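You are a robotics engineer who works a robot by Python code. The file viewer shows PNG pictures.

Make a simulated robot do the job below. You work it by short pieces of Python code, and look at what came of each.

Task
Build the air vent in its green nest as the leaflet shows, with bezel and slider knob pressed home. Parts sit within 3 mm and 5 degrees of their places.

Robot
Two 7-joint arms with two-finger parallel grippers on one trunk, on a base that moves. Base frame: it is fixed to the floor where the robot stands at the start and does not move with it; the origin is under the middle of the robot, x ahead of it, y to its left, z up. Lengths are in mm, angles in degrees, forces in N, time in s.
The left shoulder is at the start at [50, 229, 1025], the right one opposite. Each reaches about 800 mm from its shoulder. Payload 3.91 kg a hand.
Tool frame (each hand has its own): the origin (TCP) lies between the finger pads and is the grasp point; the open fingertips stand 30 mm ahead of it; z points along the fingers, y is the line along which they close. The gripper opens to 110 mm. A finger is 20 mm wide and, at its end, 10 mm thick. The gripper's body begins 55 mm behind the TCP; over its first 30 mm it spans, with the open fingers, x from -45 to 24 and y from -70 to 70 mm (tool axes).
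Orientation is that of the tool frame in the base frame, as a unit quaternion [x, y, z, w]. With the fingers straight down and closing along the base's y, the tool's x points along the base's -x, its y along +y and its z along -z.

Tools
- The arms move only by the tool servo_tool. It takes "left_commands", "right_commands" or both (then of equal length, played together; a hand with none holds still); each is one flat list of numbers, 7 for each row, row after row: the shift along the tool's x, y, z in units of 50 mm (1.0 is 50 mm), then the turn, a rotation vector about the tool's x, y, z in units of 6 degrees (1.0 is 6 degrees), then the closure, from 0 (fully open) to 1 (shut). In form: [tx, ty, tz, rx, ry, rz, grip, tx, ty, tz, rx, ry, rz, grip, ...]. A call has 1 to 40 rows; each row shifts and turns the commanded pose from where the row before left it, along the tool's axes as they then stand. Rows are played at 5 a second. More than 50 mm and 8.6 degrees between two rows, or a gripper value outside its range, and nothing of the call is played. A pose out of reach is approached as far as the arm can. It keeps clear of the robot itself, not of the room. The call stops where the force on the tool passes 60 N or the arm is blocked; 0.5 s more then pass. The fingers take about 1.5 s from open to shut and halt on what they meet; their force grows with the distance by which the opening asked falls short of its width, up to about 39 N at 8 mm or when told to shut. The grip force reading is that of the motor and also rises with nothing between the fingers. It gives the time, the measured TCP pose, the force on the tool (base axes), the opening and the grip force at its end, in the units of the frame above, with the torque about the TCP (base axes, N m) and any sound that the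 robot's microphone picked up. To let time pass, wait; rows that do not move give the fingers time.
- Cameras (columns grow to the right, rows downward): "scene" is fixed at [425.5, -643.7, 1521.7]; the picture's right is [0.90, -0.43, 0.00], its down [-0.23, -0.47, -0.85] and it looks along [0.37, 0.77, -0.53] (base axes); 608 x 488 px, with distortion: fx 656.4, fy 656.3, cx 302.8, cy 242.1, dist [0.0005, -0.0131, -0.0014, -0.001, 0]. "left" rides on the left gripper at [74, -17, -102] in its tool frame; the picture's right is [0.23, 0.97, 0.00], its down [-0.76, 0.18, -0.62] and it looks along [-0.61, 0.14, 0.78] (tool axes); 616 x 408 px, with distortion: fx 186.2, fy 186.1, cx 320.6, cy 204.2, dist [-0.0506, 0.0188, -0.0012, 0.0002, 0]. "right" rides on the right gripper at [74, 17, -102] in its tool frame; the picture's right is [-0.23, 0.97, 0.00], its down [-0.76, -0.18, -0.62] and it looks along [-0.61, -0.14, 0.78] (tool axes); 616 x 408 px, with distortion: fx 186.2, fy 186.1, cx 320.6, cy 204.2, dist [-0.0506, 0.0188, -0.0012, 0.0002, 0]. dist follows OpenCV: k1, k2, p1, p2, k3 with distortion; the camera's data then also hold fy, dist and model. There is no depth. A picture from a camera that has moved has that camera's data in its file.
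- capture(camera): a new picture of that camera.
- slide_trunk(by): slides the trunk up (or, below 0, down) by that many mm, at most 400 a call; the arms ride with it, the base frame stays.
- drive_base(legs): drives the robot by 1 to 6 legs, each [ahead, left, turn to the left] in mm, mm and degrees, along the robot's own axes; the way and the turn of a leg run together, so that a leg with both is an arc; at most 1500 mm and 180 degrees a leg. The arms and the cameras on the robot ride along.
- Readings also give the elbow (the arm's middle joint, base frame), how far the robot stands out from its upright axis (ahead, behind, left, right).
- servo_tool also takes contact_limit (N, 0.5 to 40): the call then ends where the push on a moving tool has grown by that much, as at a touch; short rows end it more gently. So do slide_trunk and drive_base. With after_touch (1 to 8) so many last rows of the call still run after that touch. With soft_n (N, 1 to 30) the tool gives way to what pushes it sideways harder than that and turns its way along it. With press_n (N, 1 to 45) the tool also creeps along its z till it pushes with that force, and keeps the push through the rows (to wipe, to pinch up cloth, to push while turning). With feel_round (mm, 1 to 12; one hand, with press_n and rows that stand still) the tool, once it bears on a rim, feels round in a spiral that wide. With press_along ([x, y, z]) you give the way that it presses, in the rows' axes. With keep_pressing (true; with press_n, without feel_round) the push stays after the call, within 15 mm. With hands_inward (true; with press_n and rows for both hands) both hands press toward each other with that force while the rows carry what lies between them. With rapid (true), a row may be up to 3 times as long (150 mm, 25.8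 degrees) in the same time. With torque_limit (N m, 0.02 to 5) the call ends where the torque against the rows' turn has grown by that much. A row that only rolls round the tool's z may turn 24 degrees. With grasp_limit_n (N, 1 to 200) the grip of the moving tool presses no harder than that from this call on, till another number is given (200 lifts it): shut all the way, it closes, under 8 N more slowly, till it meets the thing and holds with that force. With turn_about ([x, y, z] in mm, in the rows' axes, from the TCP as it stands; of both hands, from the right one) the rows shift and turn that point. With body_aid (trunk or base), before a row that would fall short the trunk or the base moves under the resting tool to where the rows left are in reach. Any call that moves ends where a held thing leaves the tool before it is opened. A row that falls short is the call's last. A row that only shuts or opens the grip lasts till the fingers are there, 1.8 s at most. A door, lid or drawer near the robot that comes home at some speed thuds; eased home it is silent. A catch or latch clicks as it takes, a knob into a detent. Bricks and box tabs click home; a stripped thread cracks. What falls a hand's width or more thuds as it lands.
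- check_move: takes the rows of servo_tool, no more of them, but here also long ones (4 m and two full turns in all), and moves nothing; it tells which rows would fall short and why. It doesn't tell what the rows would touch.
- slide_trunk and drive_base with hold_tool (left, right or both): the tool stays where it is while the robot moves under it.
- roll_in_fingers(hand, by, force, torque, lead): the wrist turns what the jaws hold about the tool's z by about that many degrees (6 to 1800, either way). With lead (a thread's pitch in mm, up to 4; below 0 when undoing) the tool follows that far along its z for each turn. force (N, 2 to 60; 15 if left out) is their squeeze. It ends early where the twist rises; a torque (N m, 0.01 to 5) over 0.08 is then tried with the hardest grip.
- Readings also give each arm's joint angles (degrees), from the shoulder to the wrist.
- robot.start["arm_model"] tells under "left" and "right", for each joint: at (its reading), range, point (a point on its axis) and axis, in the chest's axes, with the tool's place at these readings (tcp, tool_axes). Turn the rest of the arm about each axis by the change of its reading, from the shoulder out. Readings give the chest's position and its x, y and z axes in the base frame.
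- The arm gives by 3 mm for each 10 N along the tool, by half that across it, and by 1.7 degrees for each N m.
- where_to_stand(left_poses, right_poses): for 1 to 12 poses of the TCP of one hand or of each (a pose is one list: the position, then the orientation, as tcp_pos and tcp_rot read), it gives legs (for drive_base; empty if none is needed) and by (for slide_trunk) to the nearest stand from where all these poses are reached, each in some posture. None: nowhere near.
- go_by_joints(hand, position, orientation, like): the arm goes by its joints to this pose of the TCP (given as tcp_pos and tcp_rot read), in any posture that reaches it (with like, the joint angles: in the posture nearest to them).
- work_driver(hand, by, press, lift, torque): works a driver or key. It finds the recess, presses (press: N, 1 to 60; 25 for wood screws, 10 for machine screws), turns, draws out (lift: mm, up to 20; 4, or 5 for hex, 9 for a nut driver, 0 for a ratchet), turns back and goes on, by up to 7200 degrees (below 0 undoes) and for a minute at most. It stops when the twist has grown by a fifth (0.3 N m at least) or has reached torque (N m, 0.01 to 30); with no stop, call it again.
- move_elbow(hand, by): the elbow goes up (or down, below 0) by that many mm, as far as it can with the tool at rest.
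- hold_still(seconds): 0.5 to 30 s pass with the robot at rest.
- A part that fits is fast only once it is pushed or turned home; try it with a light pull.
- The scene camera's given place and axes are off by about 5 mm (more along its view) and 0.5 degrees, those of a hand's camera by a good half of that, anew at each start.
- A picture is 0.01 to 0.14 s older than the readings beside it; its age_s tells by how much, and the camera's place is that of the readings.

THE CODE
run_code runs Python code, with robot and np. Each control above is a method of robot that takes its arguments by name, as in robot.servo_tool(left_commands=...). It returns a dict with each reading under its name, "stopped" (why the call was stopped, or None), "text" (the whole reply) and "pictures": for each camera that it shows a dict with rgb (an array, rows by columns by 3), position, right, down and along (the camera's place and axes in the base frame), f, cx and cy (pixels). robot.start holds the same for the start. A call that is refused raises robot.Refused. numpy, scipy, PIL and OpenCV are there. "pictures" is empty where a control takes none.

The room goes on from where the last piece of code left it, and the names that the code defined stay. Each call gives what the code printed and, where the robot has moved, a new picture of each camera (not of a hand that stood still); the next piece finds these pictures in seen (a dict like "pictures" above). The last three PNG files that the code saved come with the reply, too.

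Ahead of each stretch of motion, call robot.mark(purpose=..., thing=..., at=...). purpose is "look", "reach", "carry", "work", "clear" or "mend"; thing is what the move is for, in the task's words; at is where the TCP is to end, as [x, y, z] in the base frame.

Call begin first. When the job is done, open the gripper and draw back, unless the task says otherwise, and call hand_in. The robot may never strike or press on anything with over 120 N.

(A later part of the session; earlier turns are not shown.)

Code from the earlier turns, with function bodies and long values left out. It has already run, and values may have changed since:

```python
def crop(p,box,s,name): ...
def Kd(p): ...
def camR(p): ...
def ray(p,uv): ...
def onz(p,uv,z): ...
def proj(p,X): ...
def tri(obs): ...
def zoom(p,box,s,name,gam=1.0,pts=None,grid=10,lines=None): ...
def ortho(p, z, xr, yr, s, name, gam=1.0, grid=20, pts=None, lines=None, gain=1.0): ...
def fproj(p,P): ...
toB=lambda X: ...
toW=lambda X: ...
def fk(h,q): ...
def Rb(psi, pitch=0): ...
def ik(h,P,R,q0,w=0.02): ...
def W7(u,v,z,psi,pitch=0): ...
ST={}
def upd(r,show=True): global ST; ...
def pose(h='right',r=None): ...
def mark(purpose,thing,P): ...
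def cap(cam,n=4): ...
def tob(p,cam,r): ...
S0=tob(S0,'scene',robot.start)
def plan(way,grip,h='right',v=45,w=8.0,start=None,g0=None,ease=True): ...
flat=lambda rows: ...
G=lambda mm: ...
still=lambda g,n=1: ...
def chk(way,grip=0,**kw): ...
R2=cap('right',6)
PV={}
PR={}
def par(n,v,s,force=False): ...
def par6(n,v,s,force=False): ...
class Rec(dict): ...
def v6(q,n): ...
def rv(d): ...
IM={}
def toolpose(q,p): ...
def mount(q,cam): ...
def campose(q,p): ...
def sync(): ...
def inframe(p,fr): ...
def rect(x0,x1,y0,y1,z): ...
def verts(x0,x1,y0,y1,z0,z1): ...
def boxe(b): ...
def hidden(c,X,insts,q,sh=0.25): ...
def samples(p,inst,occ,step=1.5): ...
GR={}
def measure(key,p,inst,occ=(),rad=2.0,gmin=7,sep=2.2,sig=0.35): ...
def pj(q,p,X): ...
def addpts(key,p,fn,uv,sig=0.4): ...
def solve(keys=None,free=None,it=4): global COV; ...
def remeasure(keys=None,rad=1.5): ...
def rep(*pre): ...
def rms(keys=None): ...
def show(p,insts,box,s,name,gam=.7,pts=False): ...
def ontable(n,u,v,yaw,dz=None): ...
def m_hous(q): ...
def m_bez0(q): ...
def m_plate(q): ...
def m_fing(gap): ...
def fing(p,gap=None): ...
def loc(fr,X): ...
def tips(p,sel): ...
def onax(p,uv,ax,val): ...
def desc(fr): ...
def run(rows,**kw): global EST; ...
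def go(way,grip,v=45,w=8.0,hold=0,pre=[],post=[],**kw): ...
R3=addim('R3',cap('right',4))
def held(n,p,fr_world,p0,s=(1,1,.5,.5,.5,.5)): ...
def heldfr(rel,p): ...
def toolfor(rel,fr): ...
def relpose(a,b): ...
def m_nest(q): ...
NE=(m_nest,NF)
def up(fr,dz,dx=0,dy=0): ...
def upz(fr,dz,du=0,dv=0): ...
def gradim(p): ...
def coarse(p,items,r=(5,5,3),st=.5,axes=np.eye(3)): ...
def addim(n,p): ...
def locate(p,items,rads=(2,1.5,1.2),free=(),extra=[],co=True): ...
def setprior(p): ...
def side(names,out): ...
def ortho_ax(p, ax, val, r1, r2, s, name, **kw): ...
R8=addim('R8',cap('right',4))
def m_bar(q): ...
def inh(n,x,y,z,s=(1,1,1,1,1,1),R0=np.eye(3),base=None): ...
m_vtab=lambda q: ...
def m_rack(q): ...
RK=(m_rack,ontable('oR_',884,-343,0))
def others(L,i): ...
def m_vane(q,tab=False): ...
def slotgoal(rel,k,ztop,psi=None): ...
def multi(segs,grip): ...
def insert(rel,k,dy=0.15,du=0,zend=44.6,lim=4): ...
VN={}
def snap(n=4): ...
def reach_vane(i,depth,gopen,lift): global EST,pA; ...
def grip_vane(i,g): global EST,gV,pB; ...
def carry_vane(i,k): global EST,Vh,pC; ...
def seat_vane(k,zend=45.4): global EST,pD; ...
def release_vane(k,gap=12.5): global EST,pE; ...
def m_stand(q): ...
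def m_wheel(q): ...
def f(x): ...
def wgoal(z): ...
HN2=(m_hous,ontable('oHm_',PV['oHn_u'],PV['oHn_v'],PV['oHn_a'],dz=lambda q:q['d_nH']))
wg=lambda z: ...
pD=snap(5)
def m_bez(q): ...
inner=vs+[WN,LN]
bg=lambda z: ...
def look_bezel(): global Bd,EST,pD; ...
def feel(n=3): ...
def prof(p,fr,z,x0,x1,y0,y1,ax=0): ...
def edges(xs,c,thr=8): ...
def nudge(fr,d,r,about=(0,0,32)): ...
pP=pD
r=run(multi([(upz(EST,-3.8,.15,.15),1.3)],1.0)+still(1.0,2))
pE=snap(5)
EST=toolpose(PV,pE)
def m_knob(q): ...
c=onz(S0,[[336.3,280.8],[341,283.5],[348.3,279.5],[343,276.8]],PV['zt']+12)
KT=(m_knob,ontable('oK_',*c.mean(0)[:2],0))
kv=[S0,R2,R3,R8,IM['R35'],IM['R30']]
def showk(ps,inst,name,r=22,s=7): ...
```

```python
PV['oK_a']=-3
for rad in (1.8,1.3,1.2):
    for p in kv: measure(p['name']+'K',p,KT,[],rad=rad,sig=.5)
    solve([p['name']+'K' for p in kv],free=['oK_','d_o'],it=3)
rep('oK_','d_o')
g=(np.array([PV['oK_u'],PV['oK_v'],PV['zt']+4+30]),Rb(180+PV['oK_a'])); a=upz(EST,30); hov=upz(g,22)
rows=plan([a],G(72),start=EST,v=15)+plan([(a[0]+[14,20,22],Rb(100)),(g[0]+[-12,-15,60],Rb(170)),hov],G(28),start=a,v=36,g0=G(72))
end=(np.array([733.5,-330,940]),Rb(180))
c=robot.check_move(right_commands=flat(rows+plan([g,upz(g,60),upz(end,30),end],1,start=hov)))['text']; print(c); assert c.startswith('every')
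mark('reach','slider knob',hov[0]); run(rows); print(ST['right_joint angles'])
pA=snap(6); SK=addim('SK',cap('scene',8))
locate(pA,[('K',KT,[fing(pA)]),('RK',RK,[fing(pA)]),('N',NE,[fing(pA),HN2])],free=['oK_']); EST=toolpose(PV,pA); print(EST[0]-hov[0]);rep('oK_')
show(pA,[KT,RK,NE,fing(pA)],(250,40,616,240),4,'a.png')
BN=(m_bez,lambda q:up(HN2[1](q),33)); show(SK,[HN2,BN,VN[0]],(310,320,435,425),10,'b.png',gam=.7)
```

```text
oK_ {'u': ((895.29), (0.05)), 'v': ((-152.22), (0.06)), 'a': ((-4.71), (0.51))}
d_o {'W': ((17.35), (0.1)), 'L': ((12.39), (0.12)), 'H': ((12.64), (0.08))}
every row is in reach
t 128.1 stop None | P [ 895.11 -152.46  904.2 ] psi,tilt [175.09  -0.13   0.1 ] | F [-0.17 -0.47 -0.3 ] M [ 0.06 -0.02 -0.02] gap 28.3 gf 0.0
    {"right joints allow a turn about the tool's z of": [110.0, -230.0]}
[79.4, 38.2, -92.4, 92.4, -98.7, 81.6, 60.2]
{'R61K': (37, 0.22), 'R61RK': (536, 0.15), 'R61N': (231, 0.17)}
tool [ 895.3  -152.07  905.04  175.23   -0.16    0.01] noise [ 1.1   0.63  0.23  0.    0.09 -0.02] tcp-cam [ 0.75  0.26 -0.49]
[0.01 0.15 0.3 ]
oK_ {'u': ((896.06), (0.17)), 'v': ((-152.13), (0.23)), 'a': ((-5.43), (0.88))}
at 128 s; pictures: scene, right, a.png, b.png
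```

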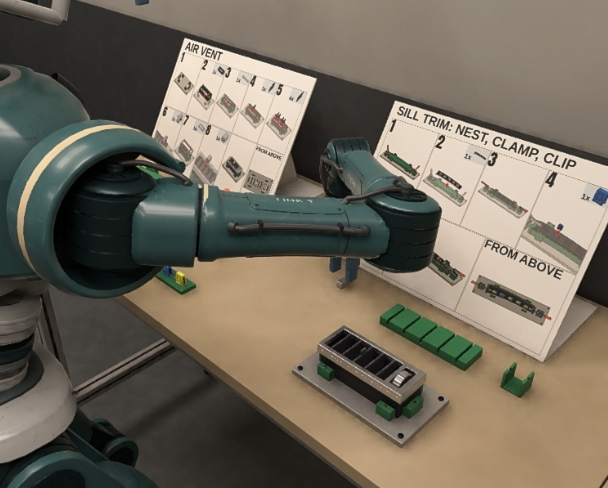

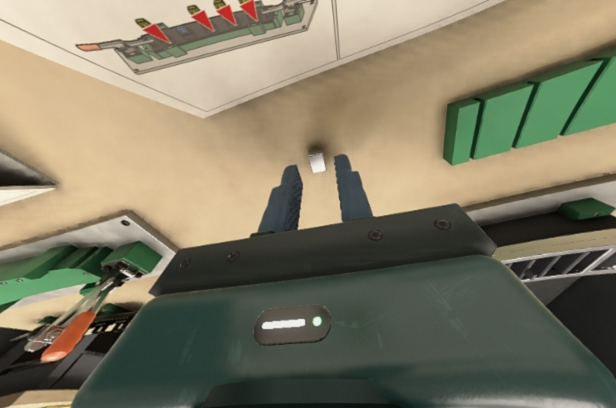

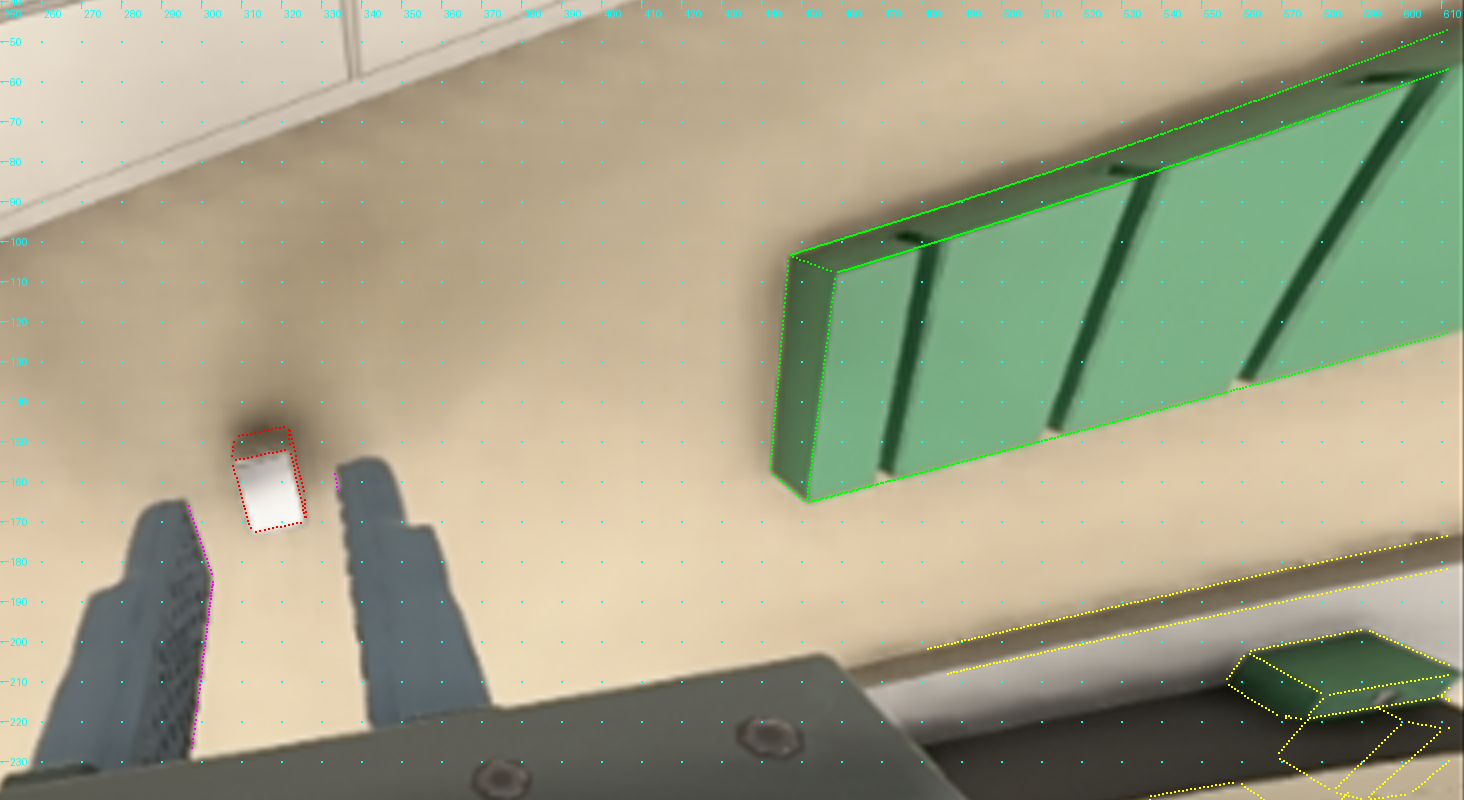

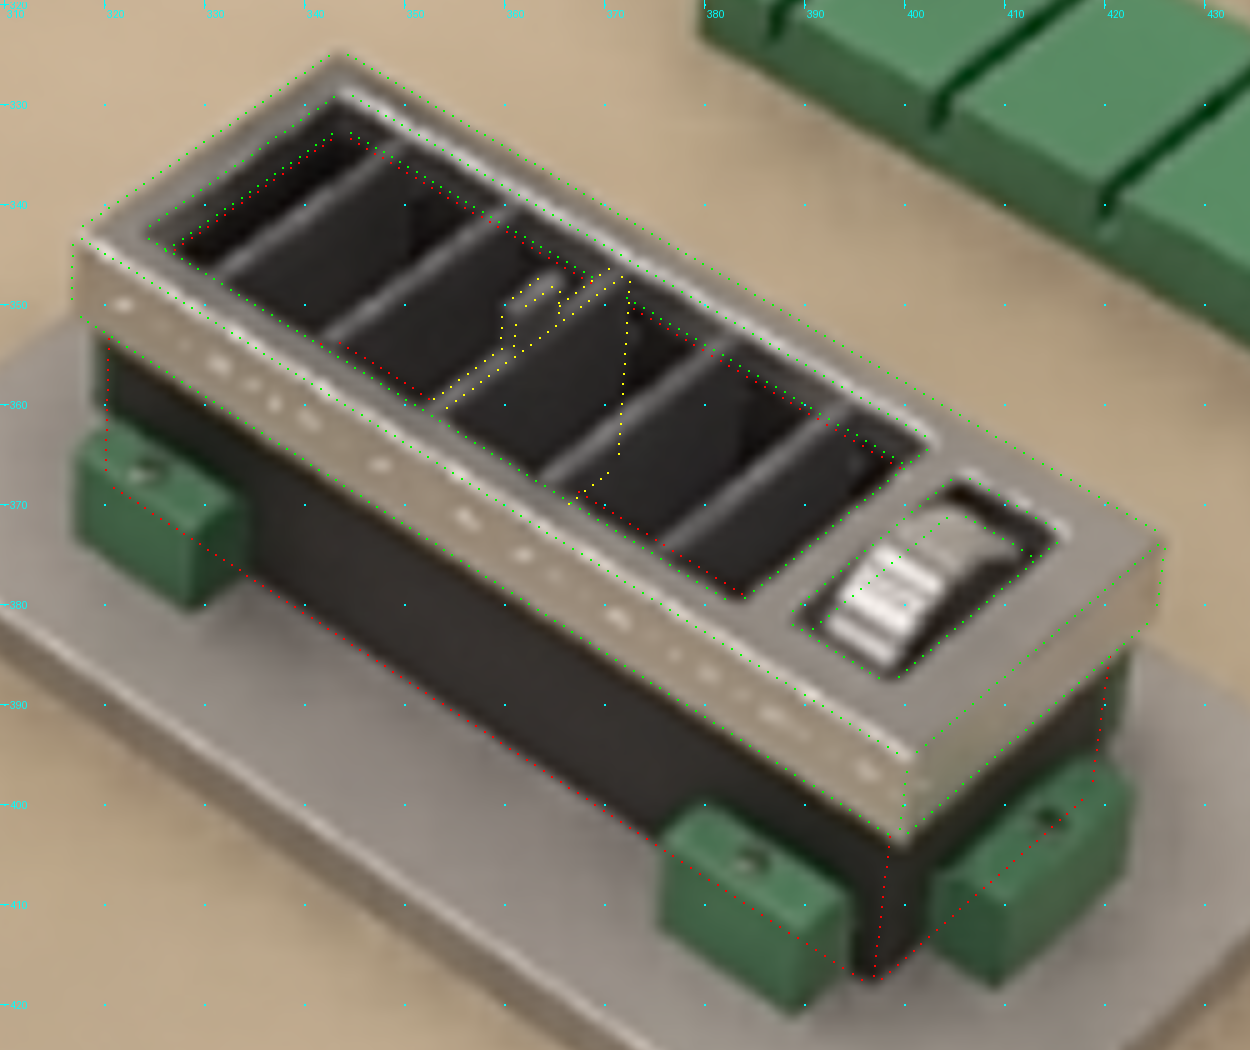

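```python
measure('R61N',pA,NE,[fing(pA),HN2,BN],rad=1.2); solve(it=2); rep('oK_','d_o','c_right','zt')
EST=toolpose(PV,pA); g=(np.array([PV['oK_u'],PV['oK_v'],PV['zt']+3.6+30]),Rb(180+PV['oK_a']))
mark('reach','slider knob',g[0]); go([g],G(22),v=11)
pA2=snap(6); locate(pA2,[('K',KT,[fing(pA2)]),('RK',RK,[fing(pA2)])]); EST=toolpose(PV,pA2); print(EST[0]-g[0])
assert np.abs(EST[0]-g[0]).max()<2
run(still(1.0),grasp_limit_n=200)
pB=snap(6); gK=held('gK_',pB,KT[1](PV),pA2,s=(.4,.3,.2,.3,.3,1))
PV['gK_1']=-gK(PV)[0][1];PR['gK_1']=(PV['gK_1'],.15)
Kh=(m_knob,heldfr(gK,pB)); locate(pB,[('RK',RK,[fing(pB)])],extra=[('K',Kh,[fing(pB)])],free=['gK_']); rep('gK_'); print(gK(PV)[0]); EST=toolpose(PV,pB)
show(pA2,[KT],(285,140,350,200),10,'a.png',gam=.8);show(pB,[Kh],(285,140,350,200),10,'b.png',gam=.8);side(['a.png','b.png'],'c.png')
```

```text
oK_ {'u': ((895.36), (0.18)), 'v': ((-152.17), (0.18)), 'a': ((-4.79), (0.45))}
d_o {'W': ((17.42), (0.09)), 'L': ((12.38), (0.11)), 'H': ((12.43), (0.13))}
c_right {'0': ((-3.02), (0.1)), '1': ((1.54), (0.08)), '2': ((-1.27), (0.22)), '3': ((-0.32), (0.02)), '4': ((0.39), (0.03)), '5': ((0.07), (0.03))}
zt {'': ((849.14), (0.22))}
t 129.2 stop None | P [ 897.33 -153.38  882.7 ] psi,tilt [175.09  -0.13   0.1 ] | F [-0.38  0.14 -0.5 ] M [-0.02  0.04 -0.01] gap 22.6 gf 0.0
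    {"right joints allow a turn about the tool's z of": [110.0, -230.0]}
{'R62K': (37, 0.25), 'R62RK': (511, 0.17)}
tool [ 895.85 -153.05  882.71  175.34   -0.14   -0.08] noise [0.46 1.66 0.3  0.12 0.04 0.03] tcp-cam [1.87 1.51 0.39]
[ 0.49 -0.88 -0.04]
t 129.8 stop None | P [ 897.36 -153.29  882.7 ] psi,tilt [175.09  -0.11  -0.02] | F [-0.89 -0.1  -0.2 ] M [ 0.    0.   -0.05] gap 12.3 gf 38.9
    {'left_mean force': [0.1, 0.09, -0.23], 'right_mean force': [-0.04, 0.03, -0.06], "right joints allow a turn about the tool's z of": [110.0, -230.0]}
{'R63RK': (529, 0.16), 'R63K': (40, 0.49)}
tool [ 896.37 -153.33  882.03  175.27   -0.09   -0.02] noise [ 0.87  1.4  -0.29  0.05  0.   -0.06] tcp-cam [1.89 1.6  0.4 ]
gK_ {'0': ((-1.2), (0.15)), '1': ((0.85), (0.1)), '2': ((-0.1), (0.19)), '3': ((0.05), (0.28)), '4': ((0.44), (0.29)), '5': ((-0.35), (0.68))}
[-1.68  0.06 33.47]
at 130 s; pictures: scene, right, c.png
```

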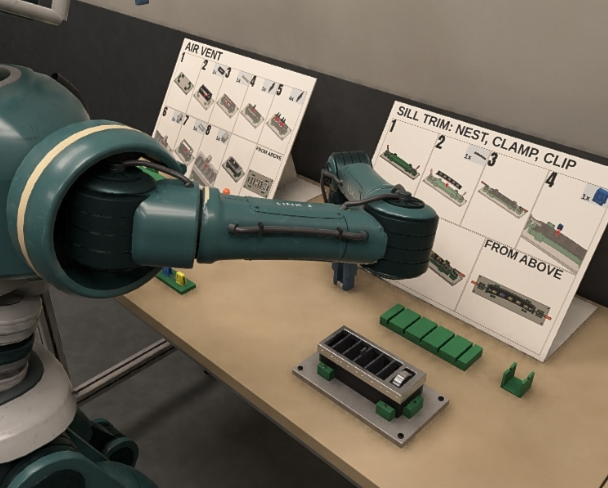

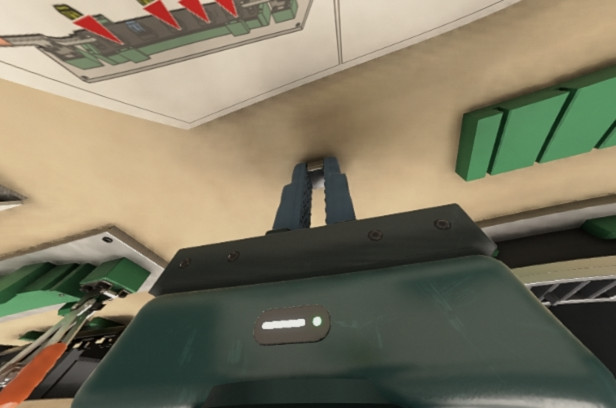

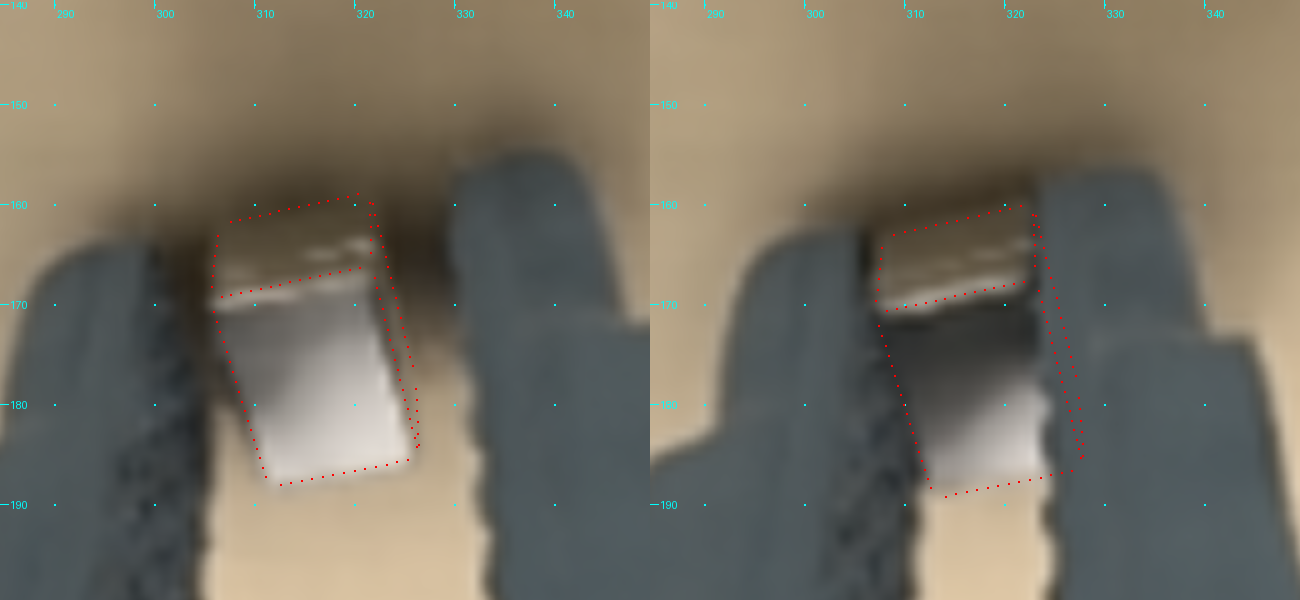

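```python
GR.pop(pB['name']+'K'); PV['gK_0']+=(-1.0-gK(PV)[0][0]); PV['gK_1']-=gK(PV)[0][1]; PV['gK_4']=0;PV['gK_3']=0
for i in range(6): PR[f'gK_{i}']=(PV[f'gK_{i}'],.02)
p60=IM['R60']; P60=HN2[1](PV)
print('tab x at top',edges(*prof(p60,P60,55.8,-10,10,12.6,14.2),thr=3),'y',edges(*prof(p60,P60,55.8,5,22,-3,3,ax=1),thr=3))
print('vane y',edges(*prof(p60,P60,47,5,22,8,18,ax=1),thr=3),edges(*prof(p60,P60,47,5,22,-18,-8,ax=1),thr=3))
TAB=[0.1,13.3]
def kgoal(z): Rg=Rb(180+PV['oHm_a']); return (up(HN2[1](PV),z,*TAB)[0]-Rg@gK(PV)[0],Rg)
tgt=kgoal(70); a=upz(EST,16); mark('carry','slider knob',tgt[0])
run(plan([a],1.0,start=EST,v=12)+plan([upz(EST,55,-14,-14),upz(tgt,22,55,60),upz(tgt,18,8,8),tgt],1.0,start=a,v=32))
pC=snap(8); Kh=(m_knob,heldfr(gK,pC))
BN=(m_bez,inh('oBn_',-.2,-.4,33.1,s=(.5,.5,.3,.1,.1,.3),base=HN2[1]))
def look_knob(p,free=()):
    global EST,Kh
    Kh=(m_knob,heldfr(gK,p))
    locate(p,[('N',NE,[fing(p),HN2,BN,Kh]+inner),('B',BN,[fing(p),Kh]+inner),('RK',RK,[fing(p)])],free=free); EST=toolpose(PV,p)
    print('knob rel',relpose(HN2[1](PV),Kh[1](PV)))
look_knob(pC,['oBn_']); rep('oBn_')
show(pC,[BN,Kh,VN[0],NE,fing(pC),HN2],(200,50,470,240),5,'a.png'); show(pC,[Kh,VN[0]],(285,120,350,200),12,'b.png',gam=.55)
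```

```text
tab x at top [(-4.9, 28), (-3.4, -3), (5.0, -25)] y [(11.4, 25), (14.2, -24)]
vane y [(12.6, 16), (14.5, -22)] [(12.7, 23), (14.6, -27)]
t 132.8 stop None | P [ 733.61 -328.73  963.4 ] psi,tilt [179.72  -0.02   0.11] | F [0.48 0.14 0.  ] M [-0.01  0.04  0.02] gap 12.3 gf 39.0
    {"right joints allow a turn about the tool's z of": [120.0, -210.0]}
{'R64N': (206, 0.11), 'R64B': (532, 0.28), 'R64RK': (6, 0.12)}
tool [ 733.63 -328.94  964.21  179.76   -0.27    0.01] noise [ 0.72  0.74  0.76  0.05  0.14 -0.06] tcp-cam [0.46 1.1  0.15]
knob rel [-0.73 13.88 71.5  -0.09  0.14 -0.02]
oBn_ {'0': ((0.14), (0.1)), '1': ((-0.02), (0.09)), '2': ((32.8), (0.16)), '3': ((-0.04), (0.09)), '4': ((-0.15), (0.09)), '5': ((0.21), (0.07))}
at 133 s; pictures: scene, right, a.png, b.png
```

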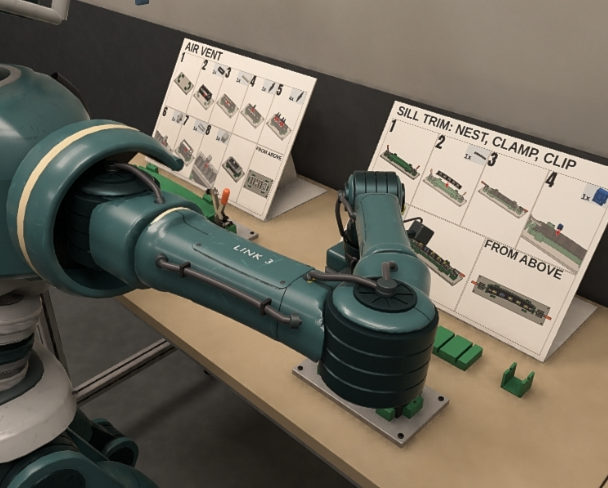

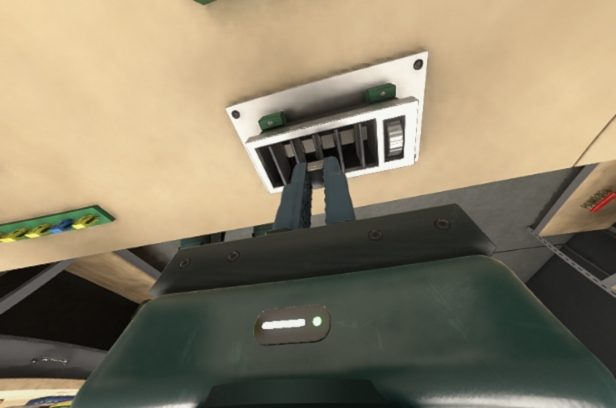

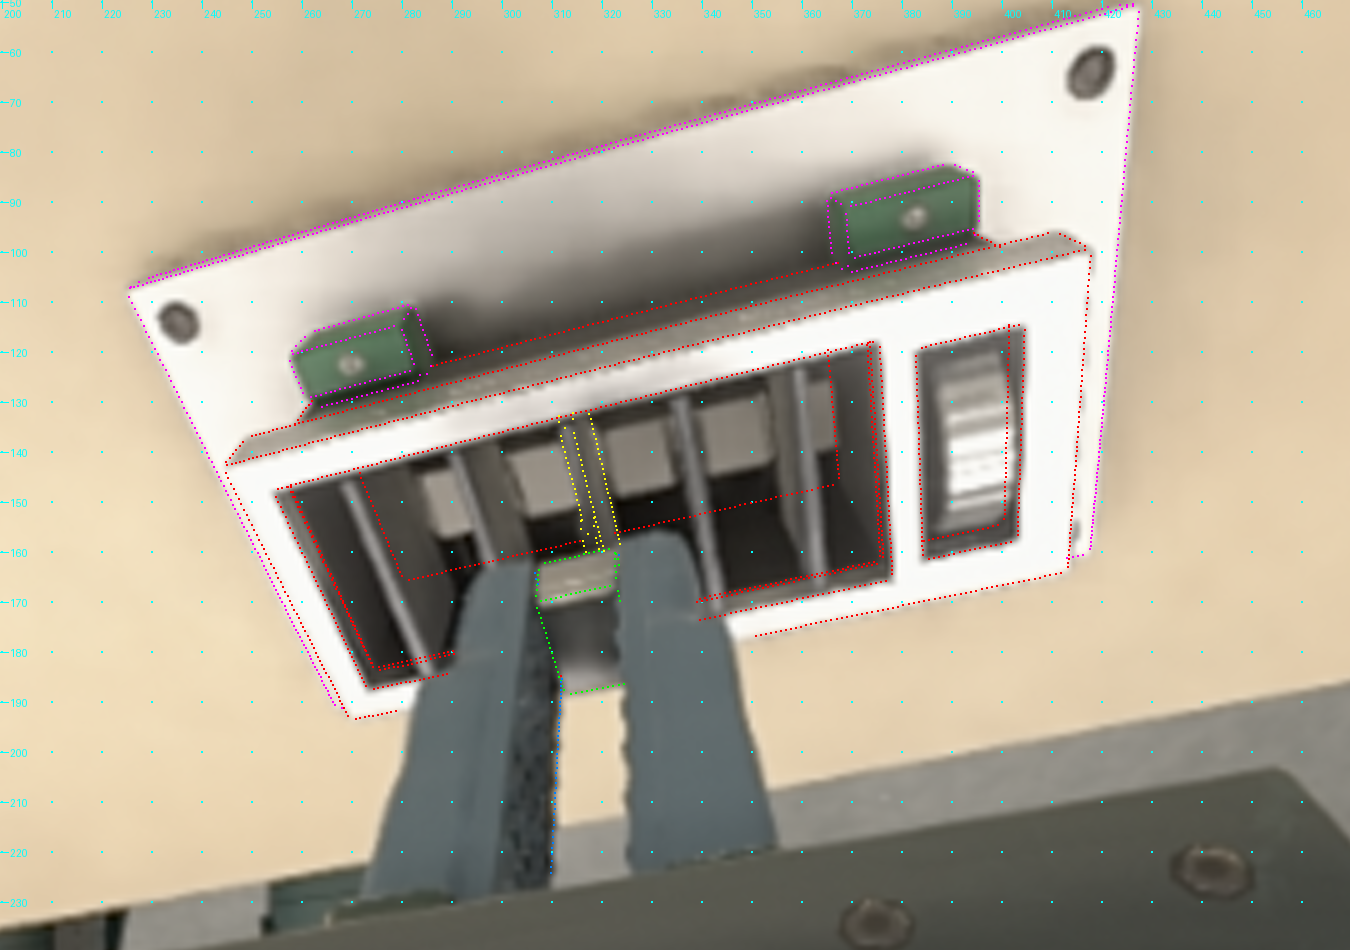

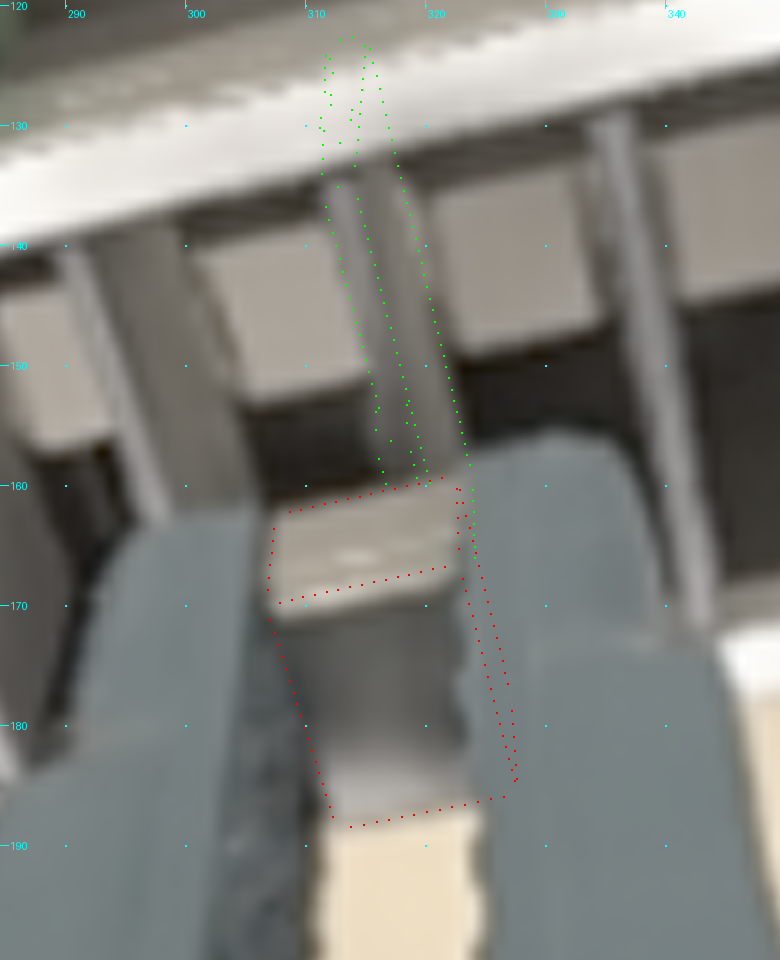

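```python
e=edges(*prof(pC,HN2[1](PV),47,8,19,9,18,ax=1),thr=3); print(e)
TAB=[0.1,13.6]
mark('carry','slider knob',kgoal(47)[0])
run(multi([(kgoal(67),3),(kgoal(59),4),(kgoal(46.3),1.3)],1.0),contact_limit=4)
pD=snap(6); look_knob(pD)
show(pD,[Kh,VN[0]],(270,120,370,210),11,'b.png',gam=.55)
```

```text
[(9.3, -3), (11.0, -6), (12.4, 13), (14.7, 17)]
t 135.0 stop stopped in row 9 (right hand): the force on the tool changed by as much as was asked; the commanded pose now lies on the row's line, as far along as the tool got | P [ 732.68 -328.07  947.3 ] psi,tilt [-179.81    0.7     0.01] | F [-0.36  0.77  0.4 ] M [-0.01 -0.02  0.  ] gap 12.3 gf 39.0
    {"right joints allow a turn about the tool's z of": [120.0, -210.0], 'stopped in row 9 (right hand)': "the force on the tool changed by as much as was asked; the commanded pose now lies on the row's line, as far along as the tool got"}
{'R65N': (265, 0.14), 'R65B': (624, 0.33)}
tool [ 733.89 -328.33  947.84 -179.77    0.59   -0.  ] noise [ 1.51  1.41  0.3   0.04  0.   -0.08] tcp-cam [ 0.32  1.86 -0.22]
knob rel [ 0.04 14.48 55.12 -0.08 -0.73  0.44]
at 135 s; pictures: scene, right, b.png
```

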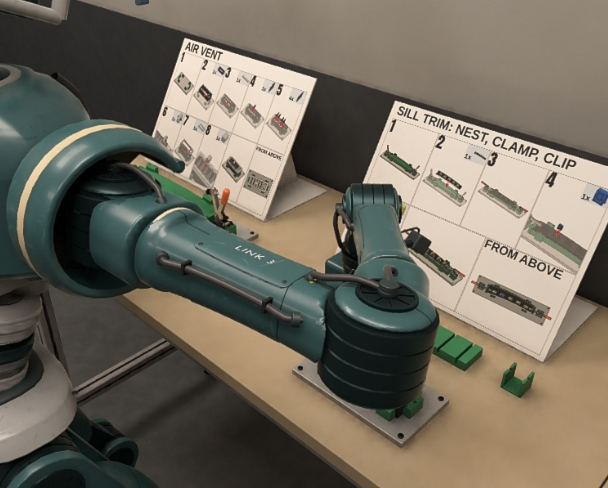

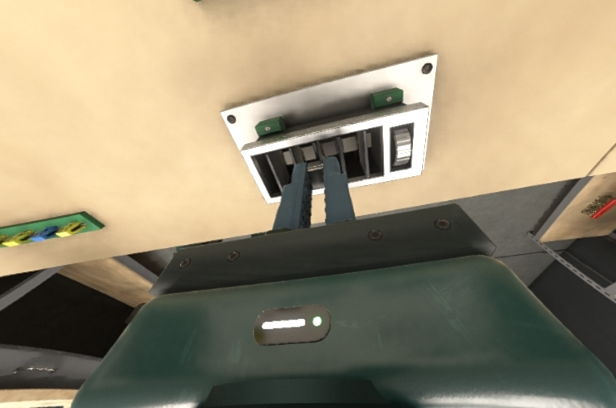

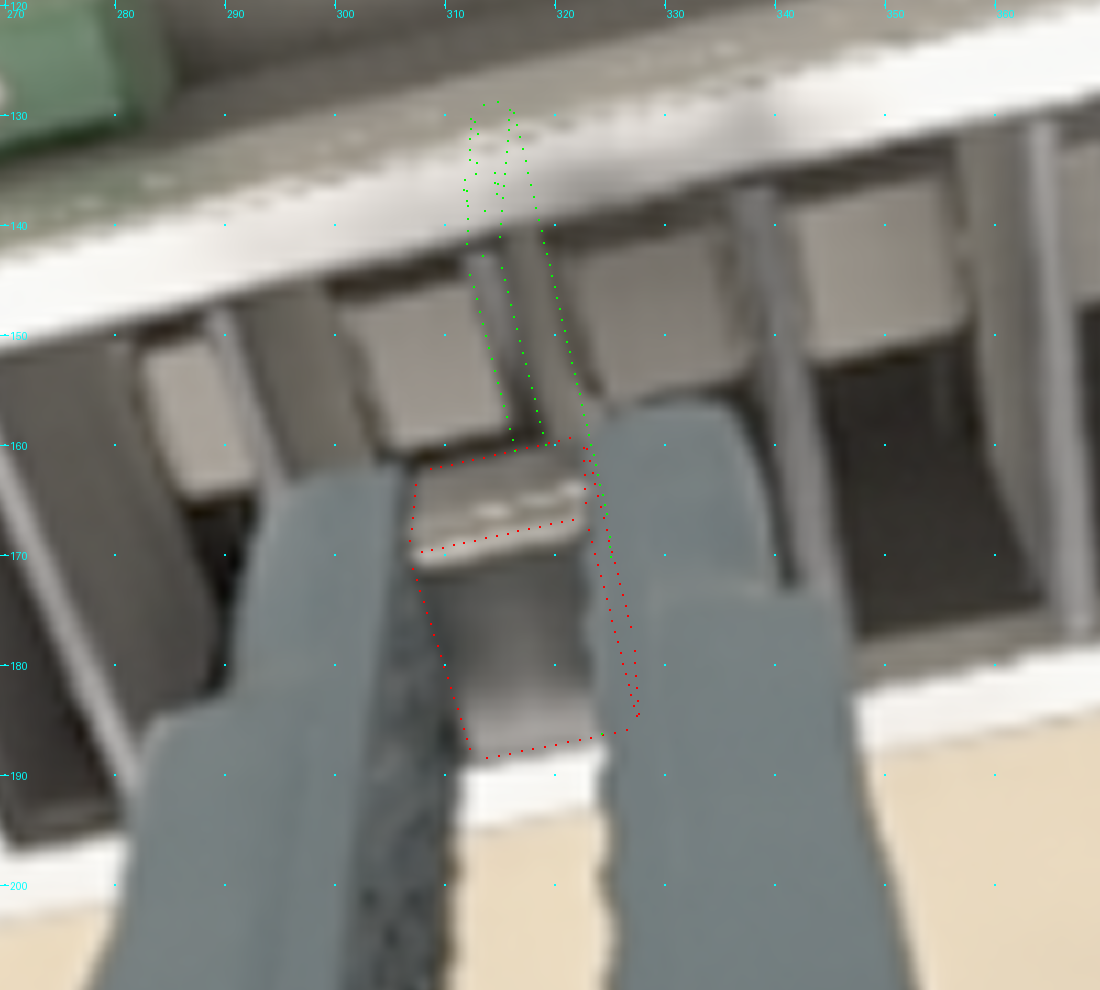

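```python
a=nudge(EST,(0.1,-1.0,0.6),(0,0.35,-0.2),about=(-1,0,33.5))
run(multi([(a,2),(upz(a,-9.5),1.3)],1.0),contact_limit=5)
pD=snap(6); look_knob(pD)
show(pD,[Kh,VN[0]],(270,120,370,210),11,'b.png',gam=.55)
```

```text
t 136.7 stop stopped in row 6 (right hand): the force on the tool changed by as much as was asked; the commanded pose now lies on the row's line, as far along as the tool got | P [ 735.21 -330.18  947.2 ] psi,tilt [179.72   0.32   0.17] | F [-0.43 -0.59  1.6 ] M [0.01 0.01 0.  ] gap 12.3 gf 39.2
    {"right joints allow a turn about the tool's z of": [120.0, -210.0], 'stopped in row 6 (right hand)': "the force on the tool changed by as much as was asked; the commanded pose now lies on the row's line, as far along as the tool got"}
{'R66N': (230, 0.12), 'R66B': (632, 0.32)}
tool [ 734.71 -329.71  947.59  179.93    0.14    0.04] noise [ 1.39  0.14  0.69  0.03  0.11 -0.04] tcp-cam [ 1.7  -0.21  0.45]
knob rel [ 0.6  13.09 54.88 -0.12 -0.28  0.15]
at 137 s; pictures: scene, b.png
```

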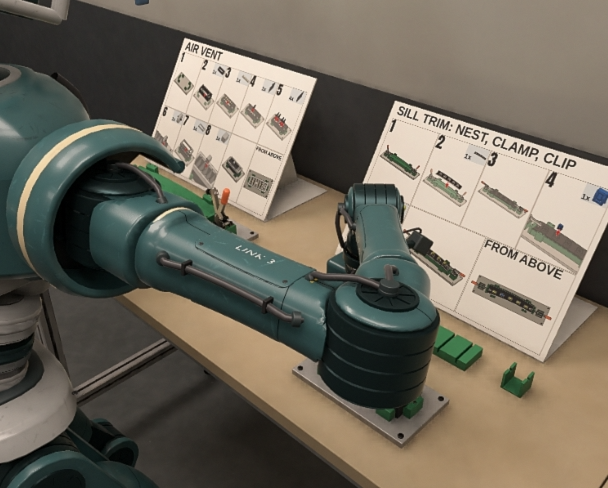

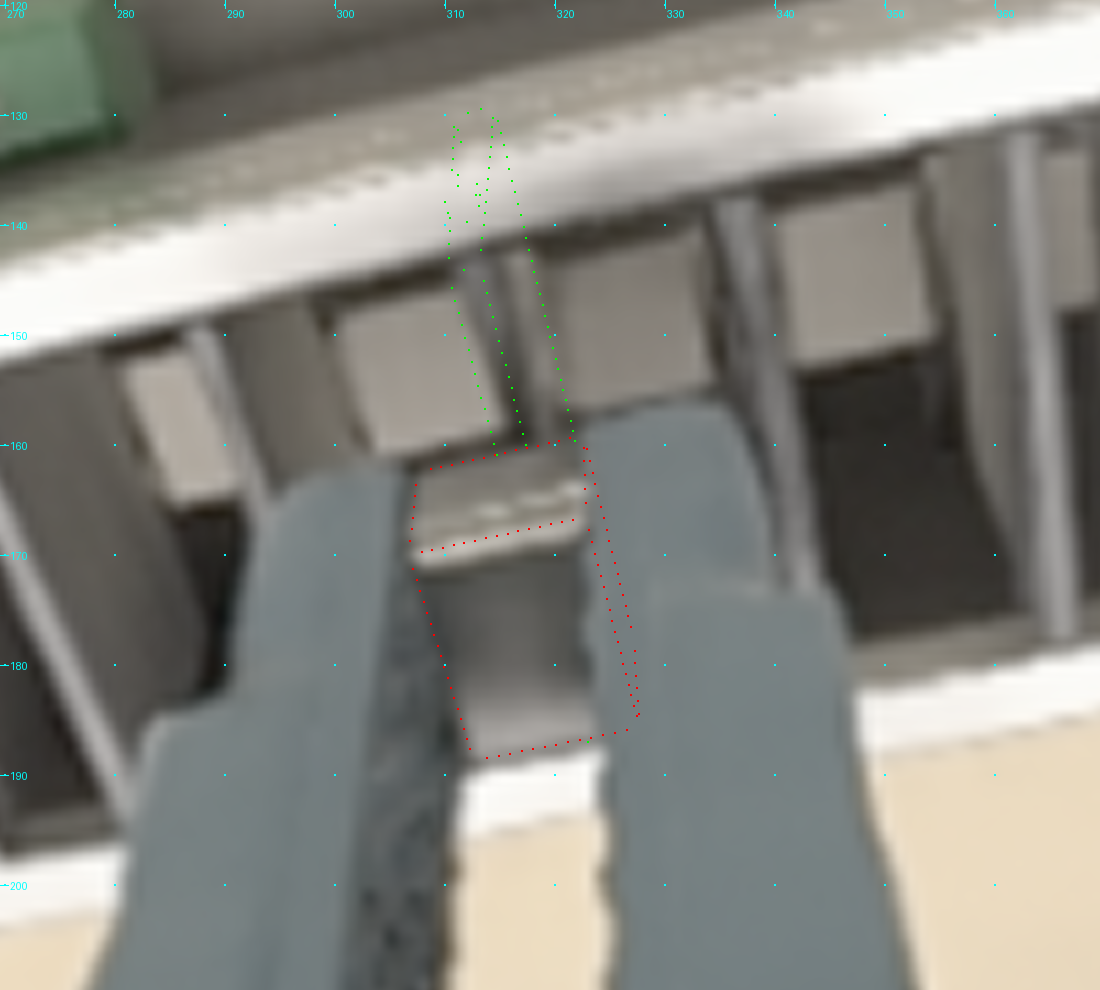

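```python
for p in (pC,IM['R65'],pD):
    fr=HN2[1](PV); print(p['name'])
    for k in (-2,-1,0,1,2): print('  ',k,[(round(a-20*k,1),b) for a,b in edges(*prof(p,fr,47,8+20*k,19+20*k,13,19,ax=1),thr=3)])
    print('   bezel',edges(*prof(p,fr,47.4,-45,-35,-10,15,ax=1),thr=20),edges(*prof(p,fr,47.4,62,71,-10,15,ax=1),thr=20),edges(*prof(p,fr,47.4,17,27,-22,-10,ax=0),thr=20),edges(*prof(p,fr,47.4,-27,-17,-22,-10,ax=0),thr=20))
    kf=heldfr(gK,p)(PV); print('   knob top x',edges(*prof(p,kf,PV['d_oH'],-13,13,-2,3),thr=4),'bottom x',edges(*prof(p,kf,0,5,13,2,5),thr=4))
ortho(inframe(pC,HN2[1](PV)),47,(0,26),(-12,38),12,'a.png',gam=.55,grid=2);ortho(inframe(pD,HN2[1](PV)),47,(0,26),(-12,38),12,'b.png',gam=.55,grid=2);side(['a.png','b.png'],'c.png')
```

```text
R64
   -2 [(12.4, 15), (13.8, -25), (15.5, 4), (17.8, -10)]
   -1 [(10.0, -13), (12.4, 21), (13.8, -16), (15.5, -7), (17.1, 13)]
   0 [(9.3, -10), (10.9, -6), (12.4, 15), (13.7, -4), (14.9, 12)]
   1 [(10.8, -5), (12.4, 30), (13.8, -5), (15.0, 6)]
   2 [(12.6, 30), (14.7, -34)]
   bezel [(-40.6, -80)] [(67.2, 63)] [(18.2, -23), (22.4, 76)] [(-22.2, -50)]
   knob top x [(-9.2, -32), (-5.5, -10), (-5.0, -10), (7.8, 51), (9.1, -23), (10.1, 11), (11.2, -13)] bottom x [(8.7, -36)]
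R65
   -2 [(8.4, 21), (12.3, 15), (13.8, -24), (16.7, 4)]
   -1 [(10.5, -16), (12.5, 3), (13.8, -6), (15.1, -5), (17.2, 8)]
   0 [(8.9, 9), (10.9, -5), (12.4, 11), (13.7, -3), (14.8, 15)]
   1 [(11.0, -6), (12.5, 27), (14.7, 13)]
   2 [(12.6, 32), (14.7, -34)]
   bezel [(-40.8, -78)] [(67.2, 66)] [(18.9, -22), (22.4, 80)] [(-22.5, -50)]
   knob top x [(-11.7, 4), (-9.6, -54), (-8.0, 7), (-5.9, -9), (-5.0, -9), (7.7, 47), (9.1, -33), (10.1, 16), (11.2, -22)] bottom x [(8.7, -21), (10.8, 40)]
R66
   -2 [(8.5, 23), (11.0, -3), (12.3, 17), (13.9, -26), (16.0, 3)]
   -1 [(10.6, -20), (12.2, 15), (14.3, -20), (15.8, 13), (17.3, 11)]
   0 [(8.4, 8), (10.2, -13), (11.6, 6), (13.7, 20)]
   1 [(10.8, -3), (12.4, 25), (14.7, 19)]
   2 [(12.7, 30), (14.7, -33), (16.7, 3)]
   bezel [(-40.6, -84)] [(67.1, 65)] [(19.2, -21), (22.4, 74)] [(-22.1, -47)]
   knob top x [(-12.1, 4), (-10.0, -64), (-8.3, 17), (-5.8, -11), (7.7, 51), (9.1, -36), (10.1, 13), (11.2, -18)] bottom x [(8.7, -19), (10.5, 42)]
at 137 s; pictures: c.png
```

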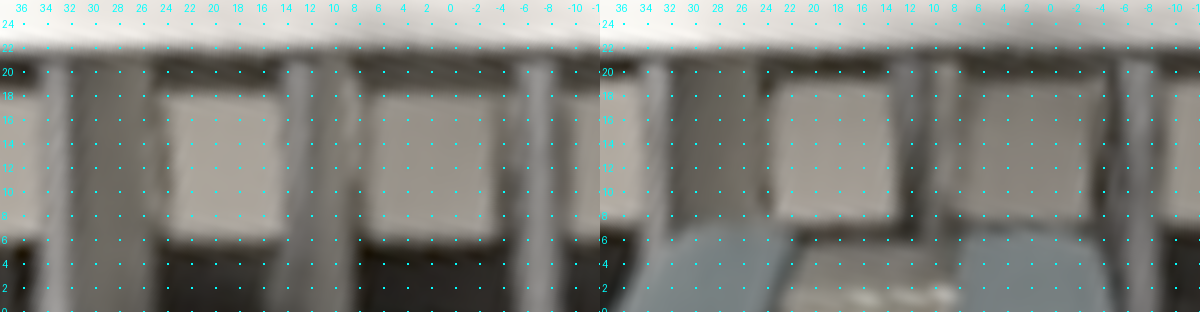

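```python
mark('mend','slider knob',upz(EST,1.3,-.2,-.6)[0])
run(multi([(upz(EST,1.8),2),(upz(EST,1.8,-.15,-.6),2)],1.0))
def vane_now(p):
    fr=HN2[1](PV); print('vane y',edges(*prof(p,fr,47,8,19,14,20,ax=1),thr=3),edges(*prof(p,fr,47,8,19,9,14,ax=1),thr=3))
    for k in (-1,0,1): print(' end',k,edges(*prof(p,fr,47,17,25,12.3+20*k,13.6+20*k),thr=3))
pD=snap(6); look_knob(pD); vane_now(pD); vane_now(pC)
```

```text
t 137.2 stop None | P [ 733.58 -328.83  948.6 ] psi,tilt [179.72   0.21   0.15] | F [-0.05  0.44 -0.1 ] M [-0.02  0.02 -0.01] gap 12.3 gf 39.1
    {"right joints allow a turn about the tool's z of": [130.0, -210.0]}
{'R67N': (236, 0.12), 'R67B': (603, 0.32)}
tool [ 733.84 -329.76  948.66  179.89    0.04    0.06] noise [ 0.73  1.03 -0.17  0.03  0.09 -0.03] tcp-cam [ 0.32  2.05 -0.12]
knob rel [-0.34 13.02 55.95 -0.15 -0.17  0.11]
vane y [(11.5, -7), (12.8, 19), (14.2, -4), (15.6, 5)] [(11.7, -10), (14.8, 32)]
 end -1 [(21.0, -19), (22.3, 50), (24.2, -7)]
 end 0 [(18.8, -3), (20.3, -27), (22.2, 58), (24.1, 3)]
 end 1 [(18.4, -8), (19.6, -3), (20.6, -27), (22.1, 85), (23.6, -3)]
vane y [(9.4, -10), (10.8, -5), (12.3, 15), (13.8, -8), (15.0, 7)] [(9.6, 3), (11.0, -7), (12.5, 11), (14.6, 18)]
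 end -1 [(20.5, -21), (22.3, 73), (23.9, -7)]
 end 0 [(20.7, -25), (22.2, 65)]
 end 1 [(18.0, -3), (18.7, -3), (20.2, -16), (22.2, 72), (24.2, -3)]
at 137 s; pictures: scene
```

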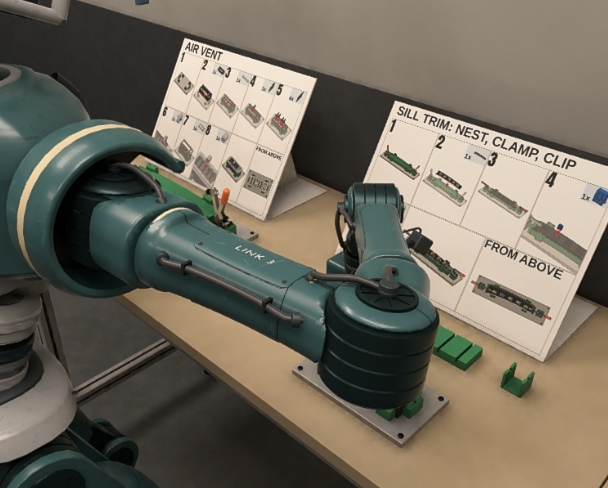

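```python
pD=snap(10); look_knob(pD); vane_now(pD)
ortho(inframe(pC,HN2[1](PV)),47,(0,26),(-12,38),12,'a.png',gam=.55,grid=2);ortho(inframe(pD,HN2[1](PV)),47,(0,26),(-12,38),12,'b.png',gam=.55,grid=2);side(['a.png','b.png'],'c.png')
# finger faces in the tool frame, as a check of the sideways zero
tf=toolpose(PV,pD)
Rx=np.array([[0,0,1.],[1,0,0],[0,1,0]])
for p in (pD,pB,pA2):
    tf=toolpose(PV,p); print(edges(*prof(p,(tf[0],tf[1]@Rx),9.4,-28,28,8,20),thr=4))
```

```text
{'R68N': (233, 0.11), 'R68B': (602, 0.35)}
tool [ 733.84 -329.77  948.69  179.89    0.04    0.06] noise [ 0.73  1.01 -0.15  0.03  0.08 -0.03] tcp-cam [ 0.32  2.05 -0.12]
knob rel [-0.34 13.02 55.97 -0.14 -0.18  0.11]
vane y [(11.5, -7), (12.8, 19), (14.2, -4), (15.6, 5)] [(11.7, -10), (14.8, 31)]
 end -1 [(21.0, -19), (22.3, 49), (24.0, -7)]
 end 0 [(18.8, -3), (20.2, -26), (22.2, 57), (24.1, 3)]
 end 1 [(18.4, -7), (19.5, -3), (20.6, -26), (22.1, 83)]
[(-26.7, -11), (-19.6, -5), (-17.0, 26), (-6.9, -16), (-5.2, 11), (-2.9, 4), (7.0, 7), (16.8, 4), (17.9, -21), (18.9, 14), (20.7, -24)]
[(-16.7, -31), (-7.1, -6), (-2.7, 4), (5.3, -7), (6.9, 17), (17.8, 20)]
[(-21.6, -31), (-12.4, -4), (-10.5, -5), (-6.0, 15), (5.6, -22), (7.4, -8), (11.6, 12), (22.6, 22)]
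at 137 s; pictures: c.png
```

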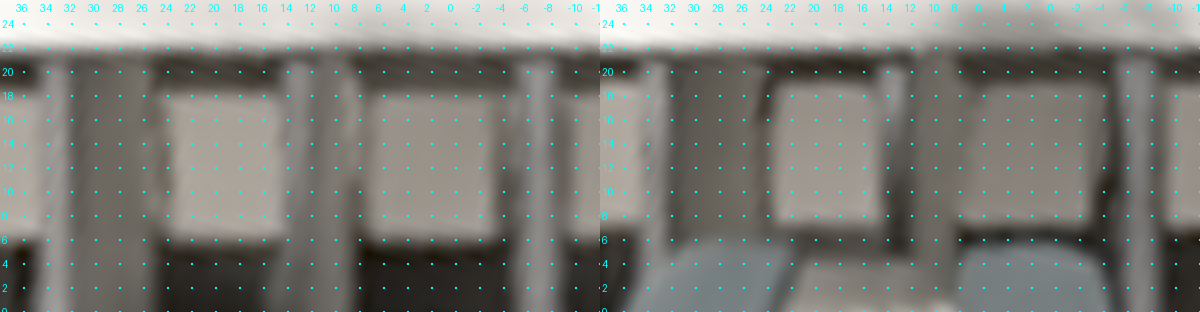

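```python
mark('carry','slider knob',kgoal(47)[0])
run(multi([(upz(EST,-.3,0.1,0.95),2)],1.0))
pD=snap(6); look_knob(pD); vane_now(pD)
e=relpose(HN2[1](PV),Kh[1](PV))
if abs(e[0]+0.05)<0.4 and abs(e[1]-13.85)<0.35:
    run(multi([(upz(EST,-9.5),1.0)],1.0),contact_limit=6)
    pD=snap(6); look_knob(pD); vane_now(pD)
show(pD,[Kh,VN[0]],(270,120,370,210),9,'b.png',gam=.55)
```

```text
t 137.6 stop None | P [ 733.67 -328.86  948.7 ] psi,tilt [179.72   0.32   0.17] | F [-0.54 -0.02 -0.2 ] M [ 0.03 -0.02  0.03] gap 12.3 gf 39.4
    {"right joints allow a turn about the tool's z of": [120.0, -210.0]}
{'R69N': (233, 0.12), 'R69B': (610, 0.36)}
tool [ 733.99 -329.77  948.8   179.89    0.08    0.06] noise [ 0.75  0.91 -0.08  0.03  0.06 -0.04] tcp-cam [ 0.34  1.92 -0.09]
knob rel [-0.17 13.01 56.09 -0.14 -0.22  0.11]
vane y [(11.3, -7), (12.6, 14), (15.1, 5)] [(11.5, -11), (14.6, 31)]
 end -1 [(20.8, -20), (22.4, 55), (24.1, -6)]
 end 0 [(17.8, 5), (20.5, -23), (22.4, 60), (24.2, 5)]
 end 1 [(18.5, -5), (20.7, -25), (22.2, 85), (23.7, -4)]
at 138 s; pictures: scene, b.png
```

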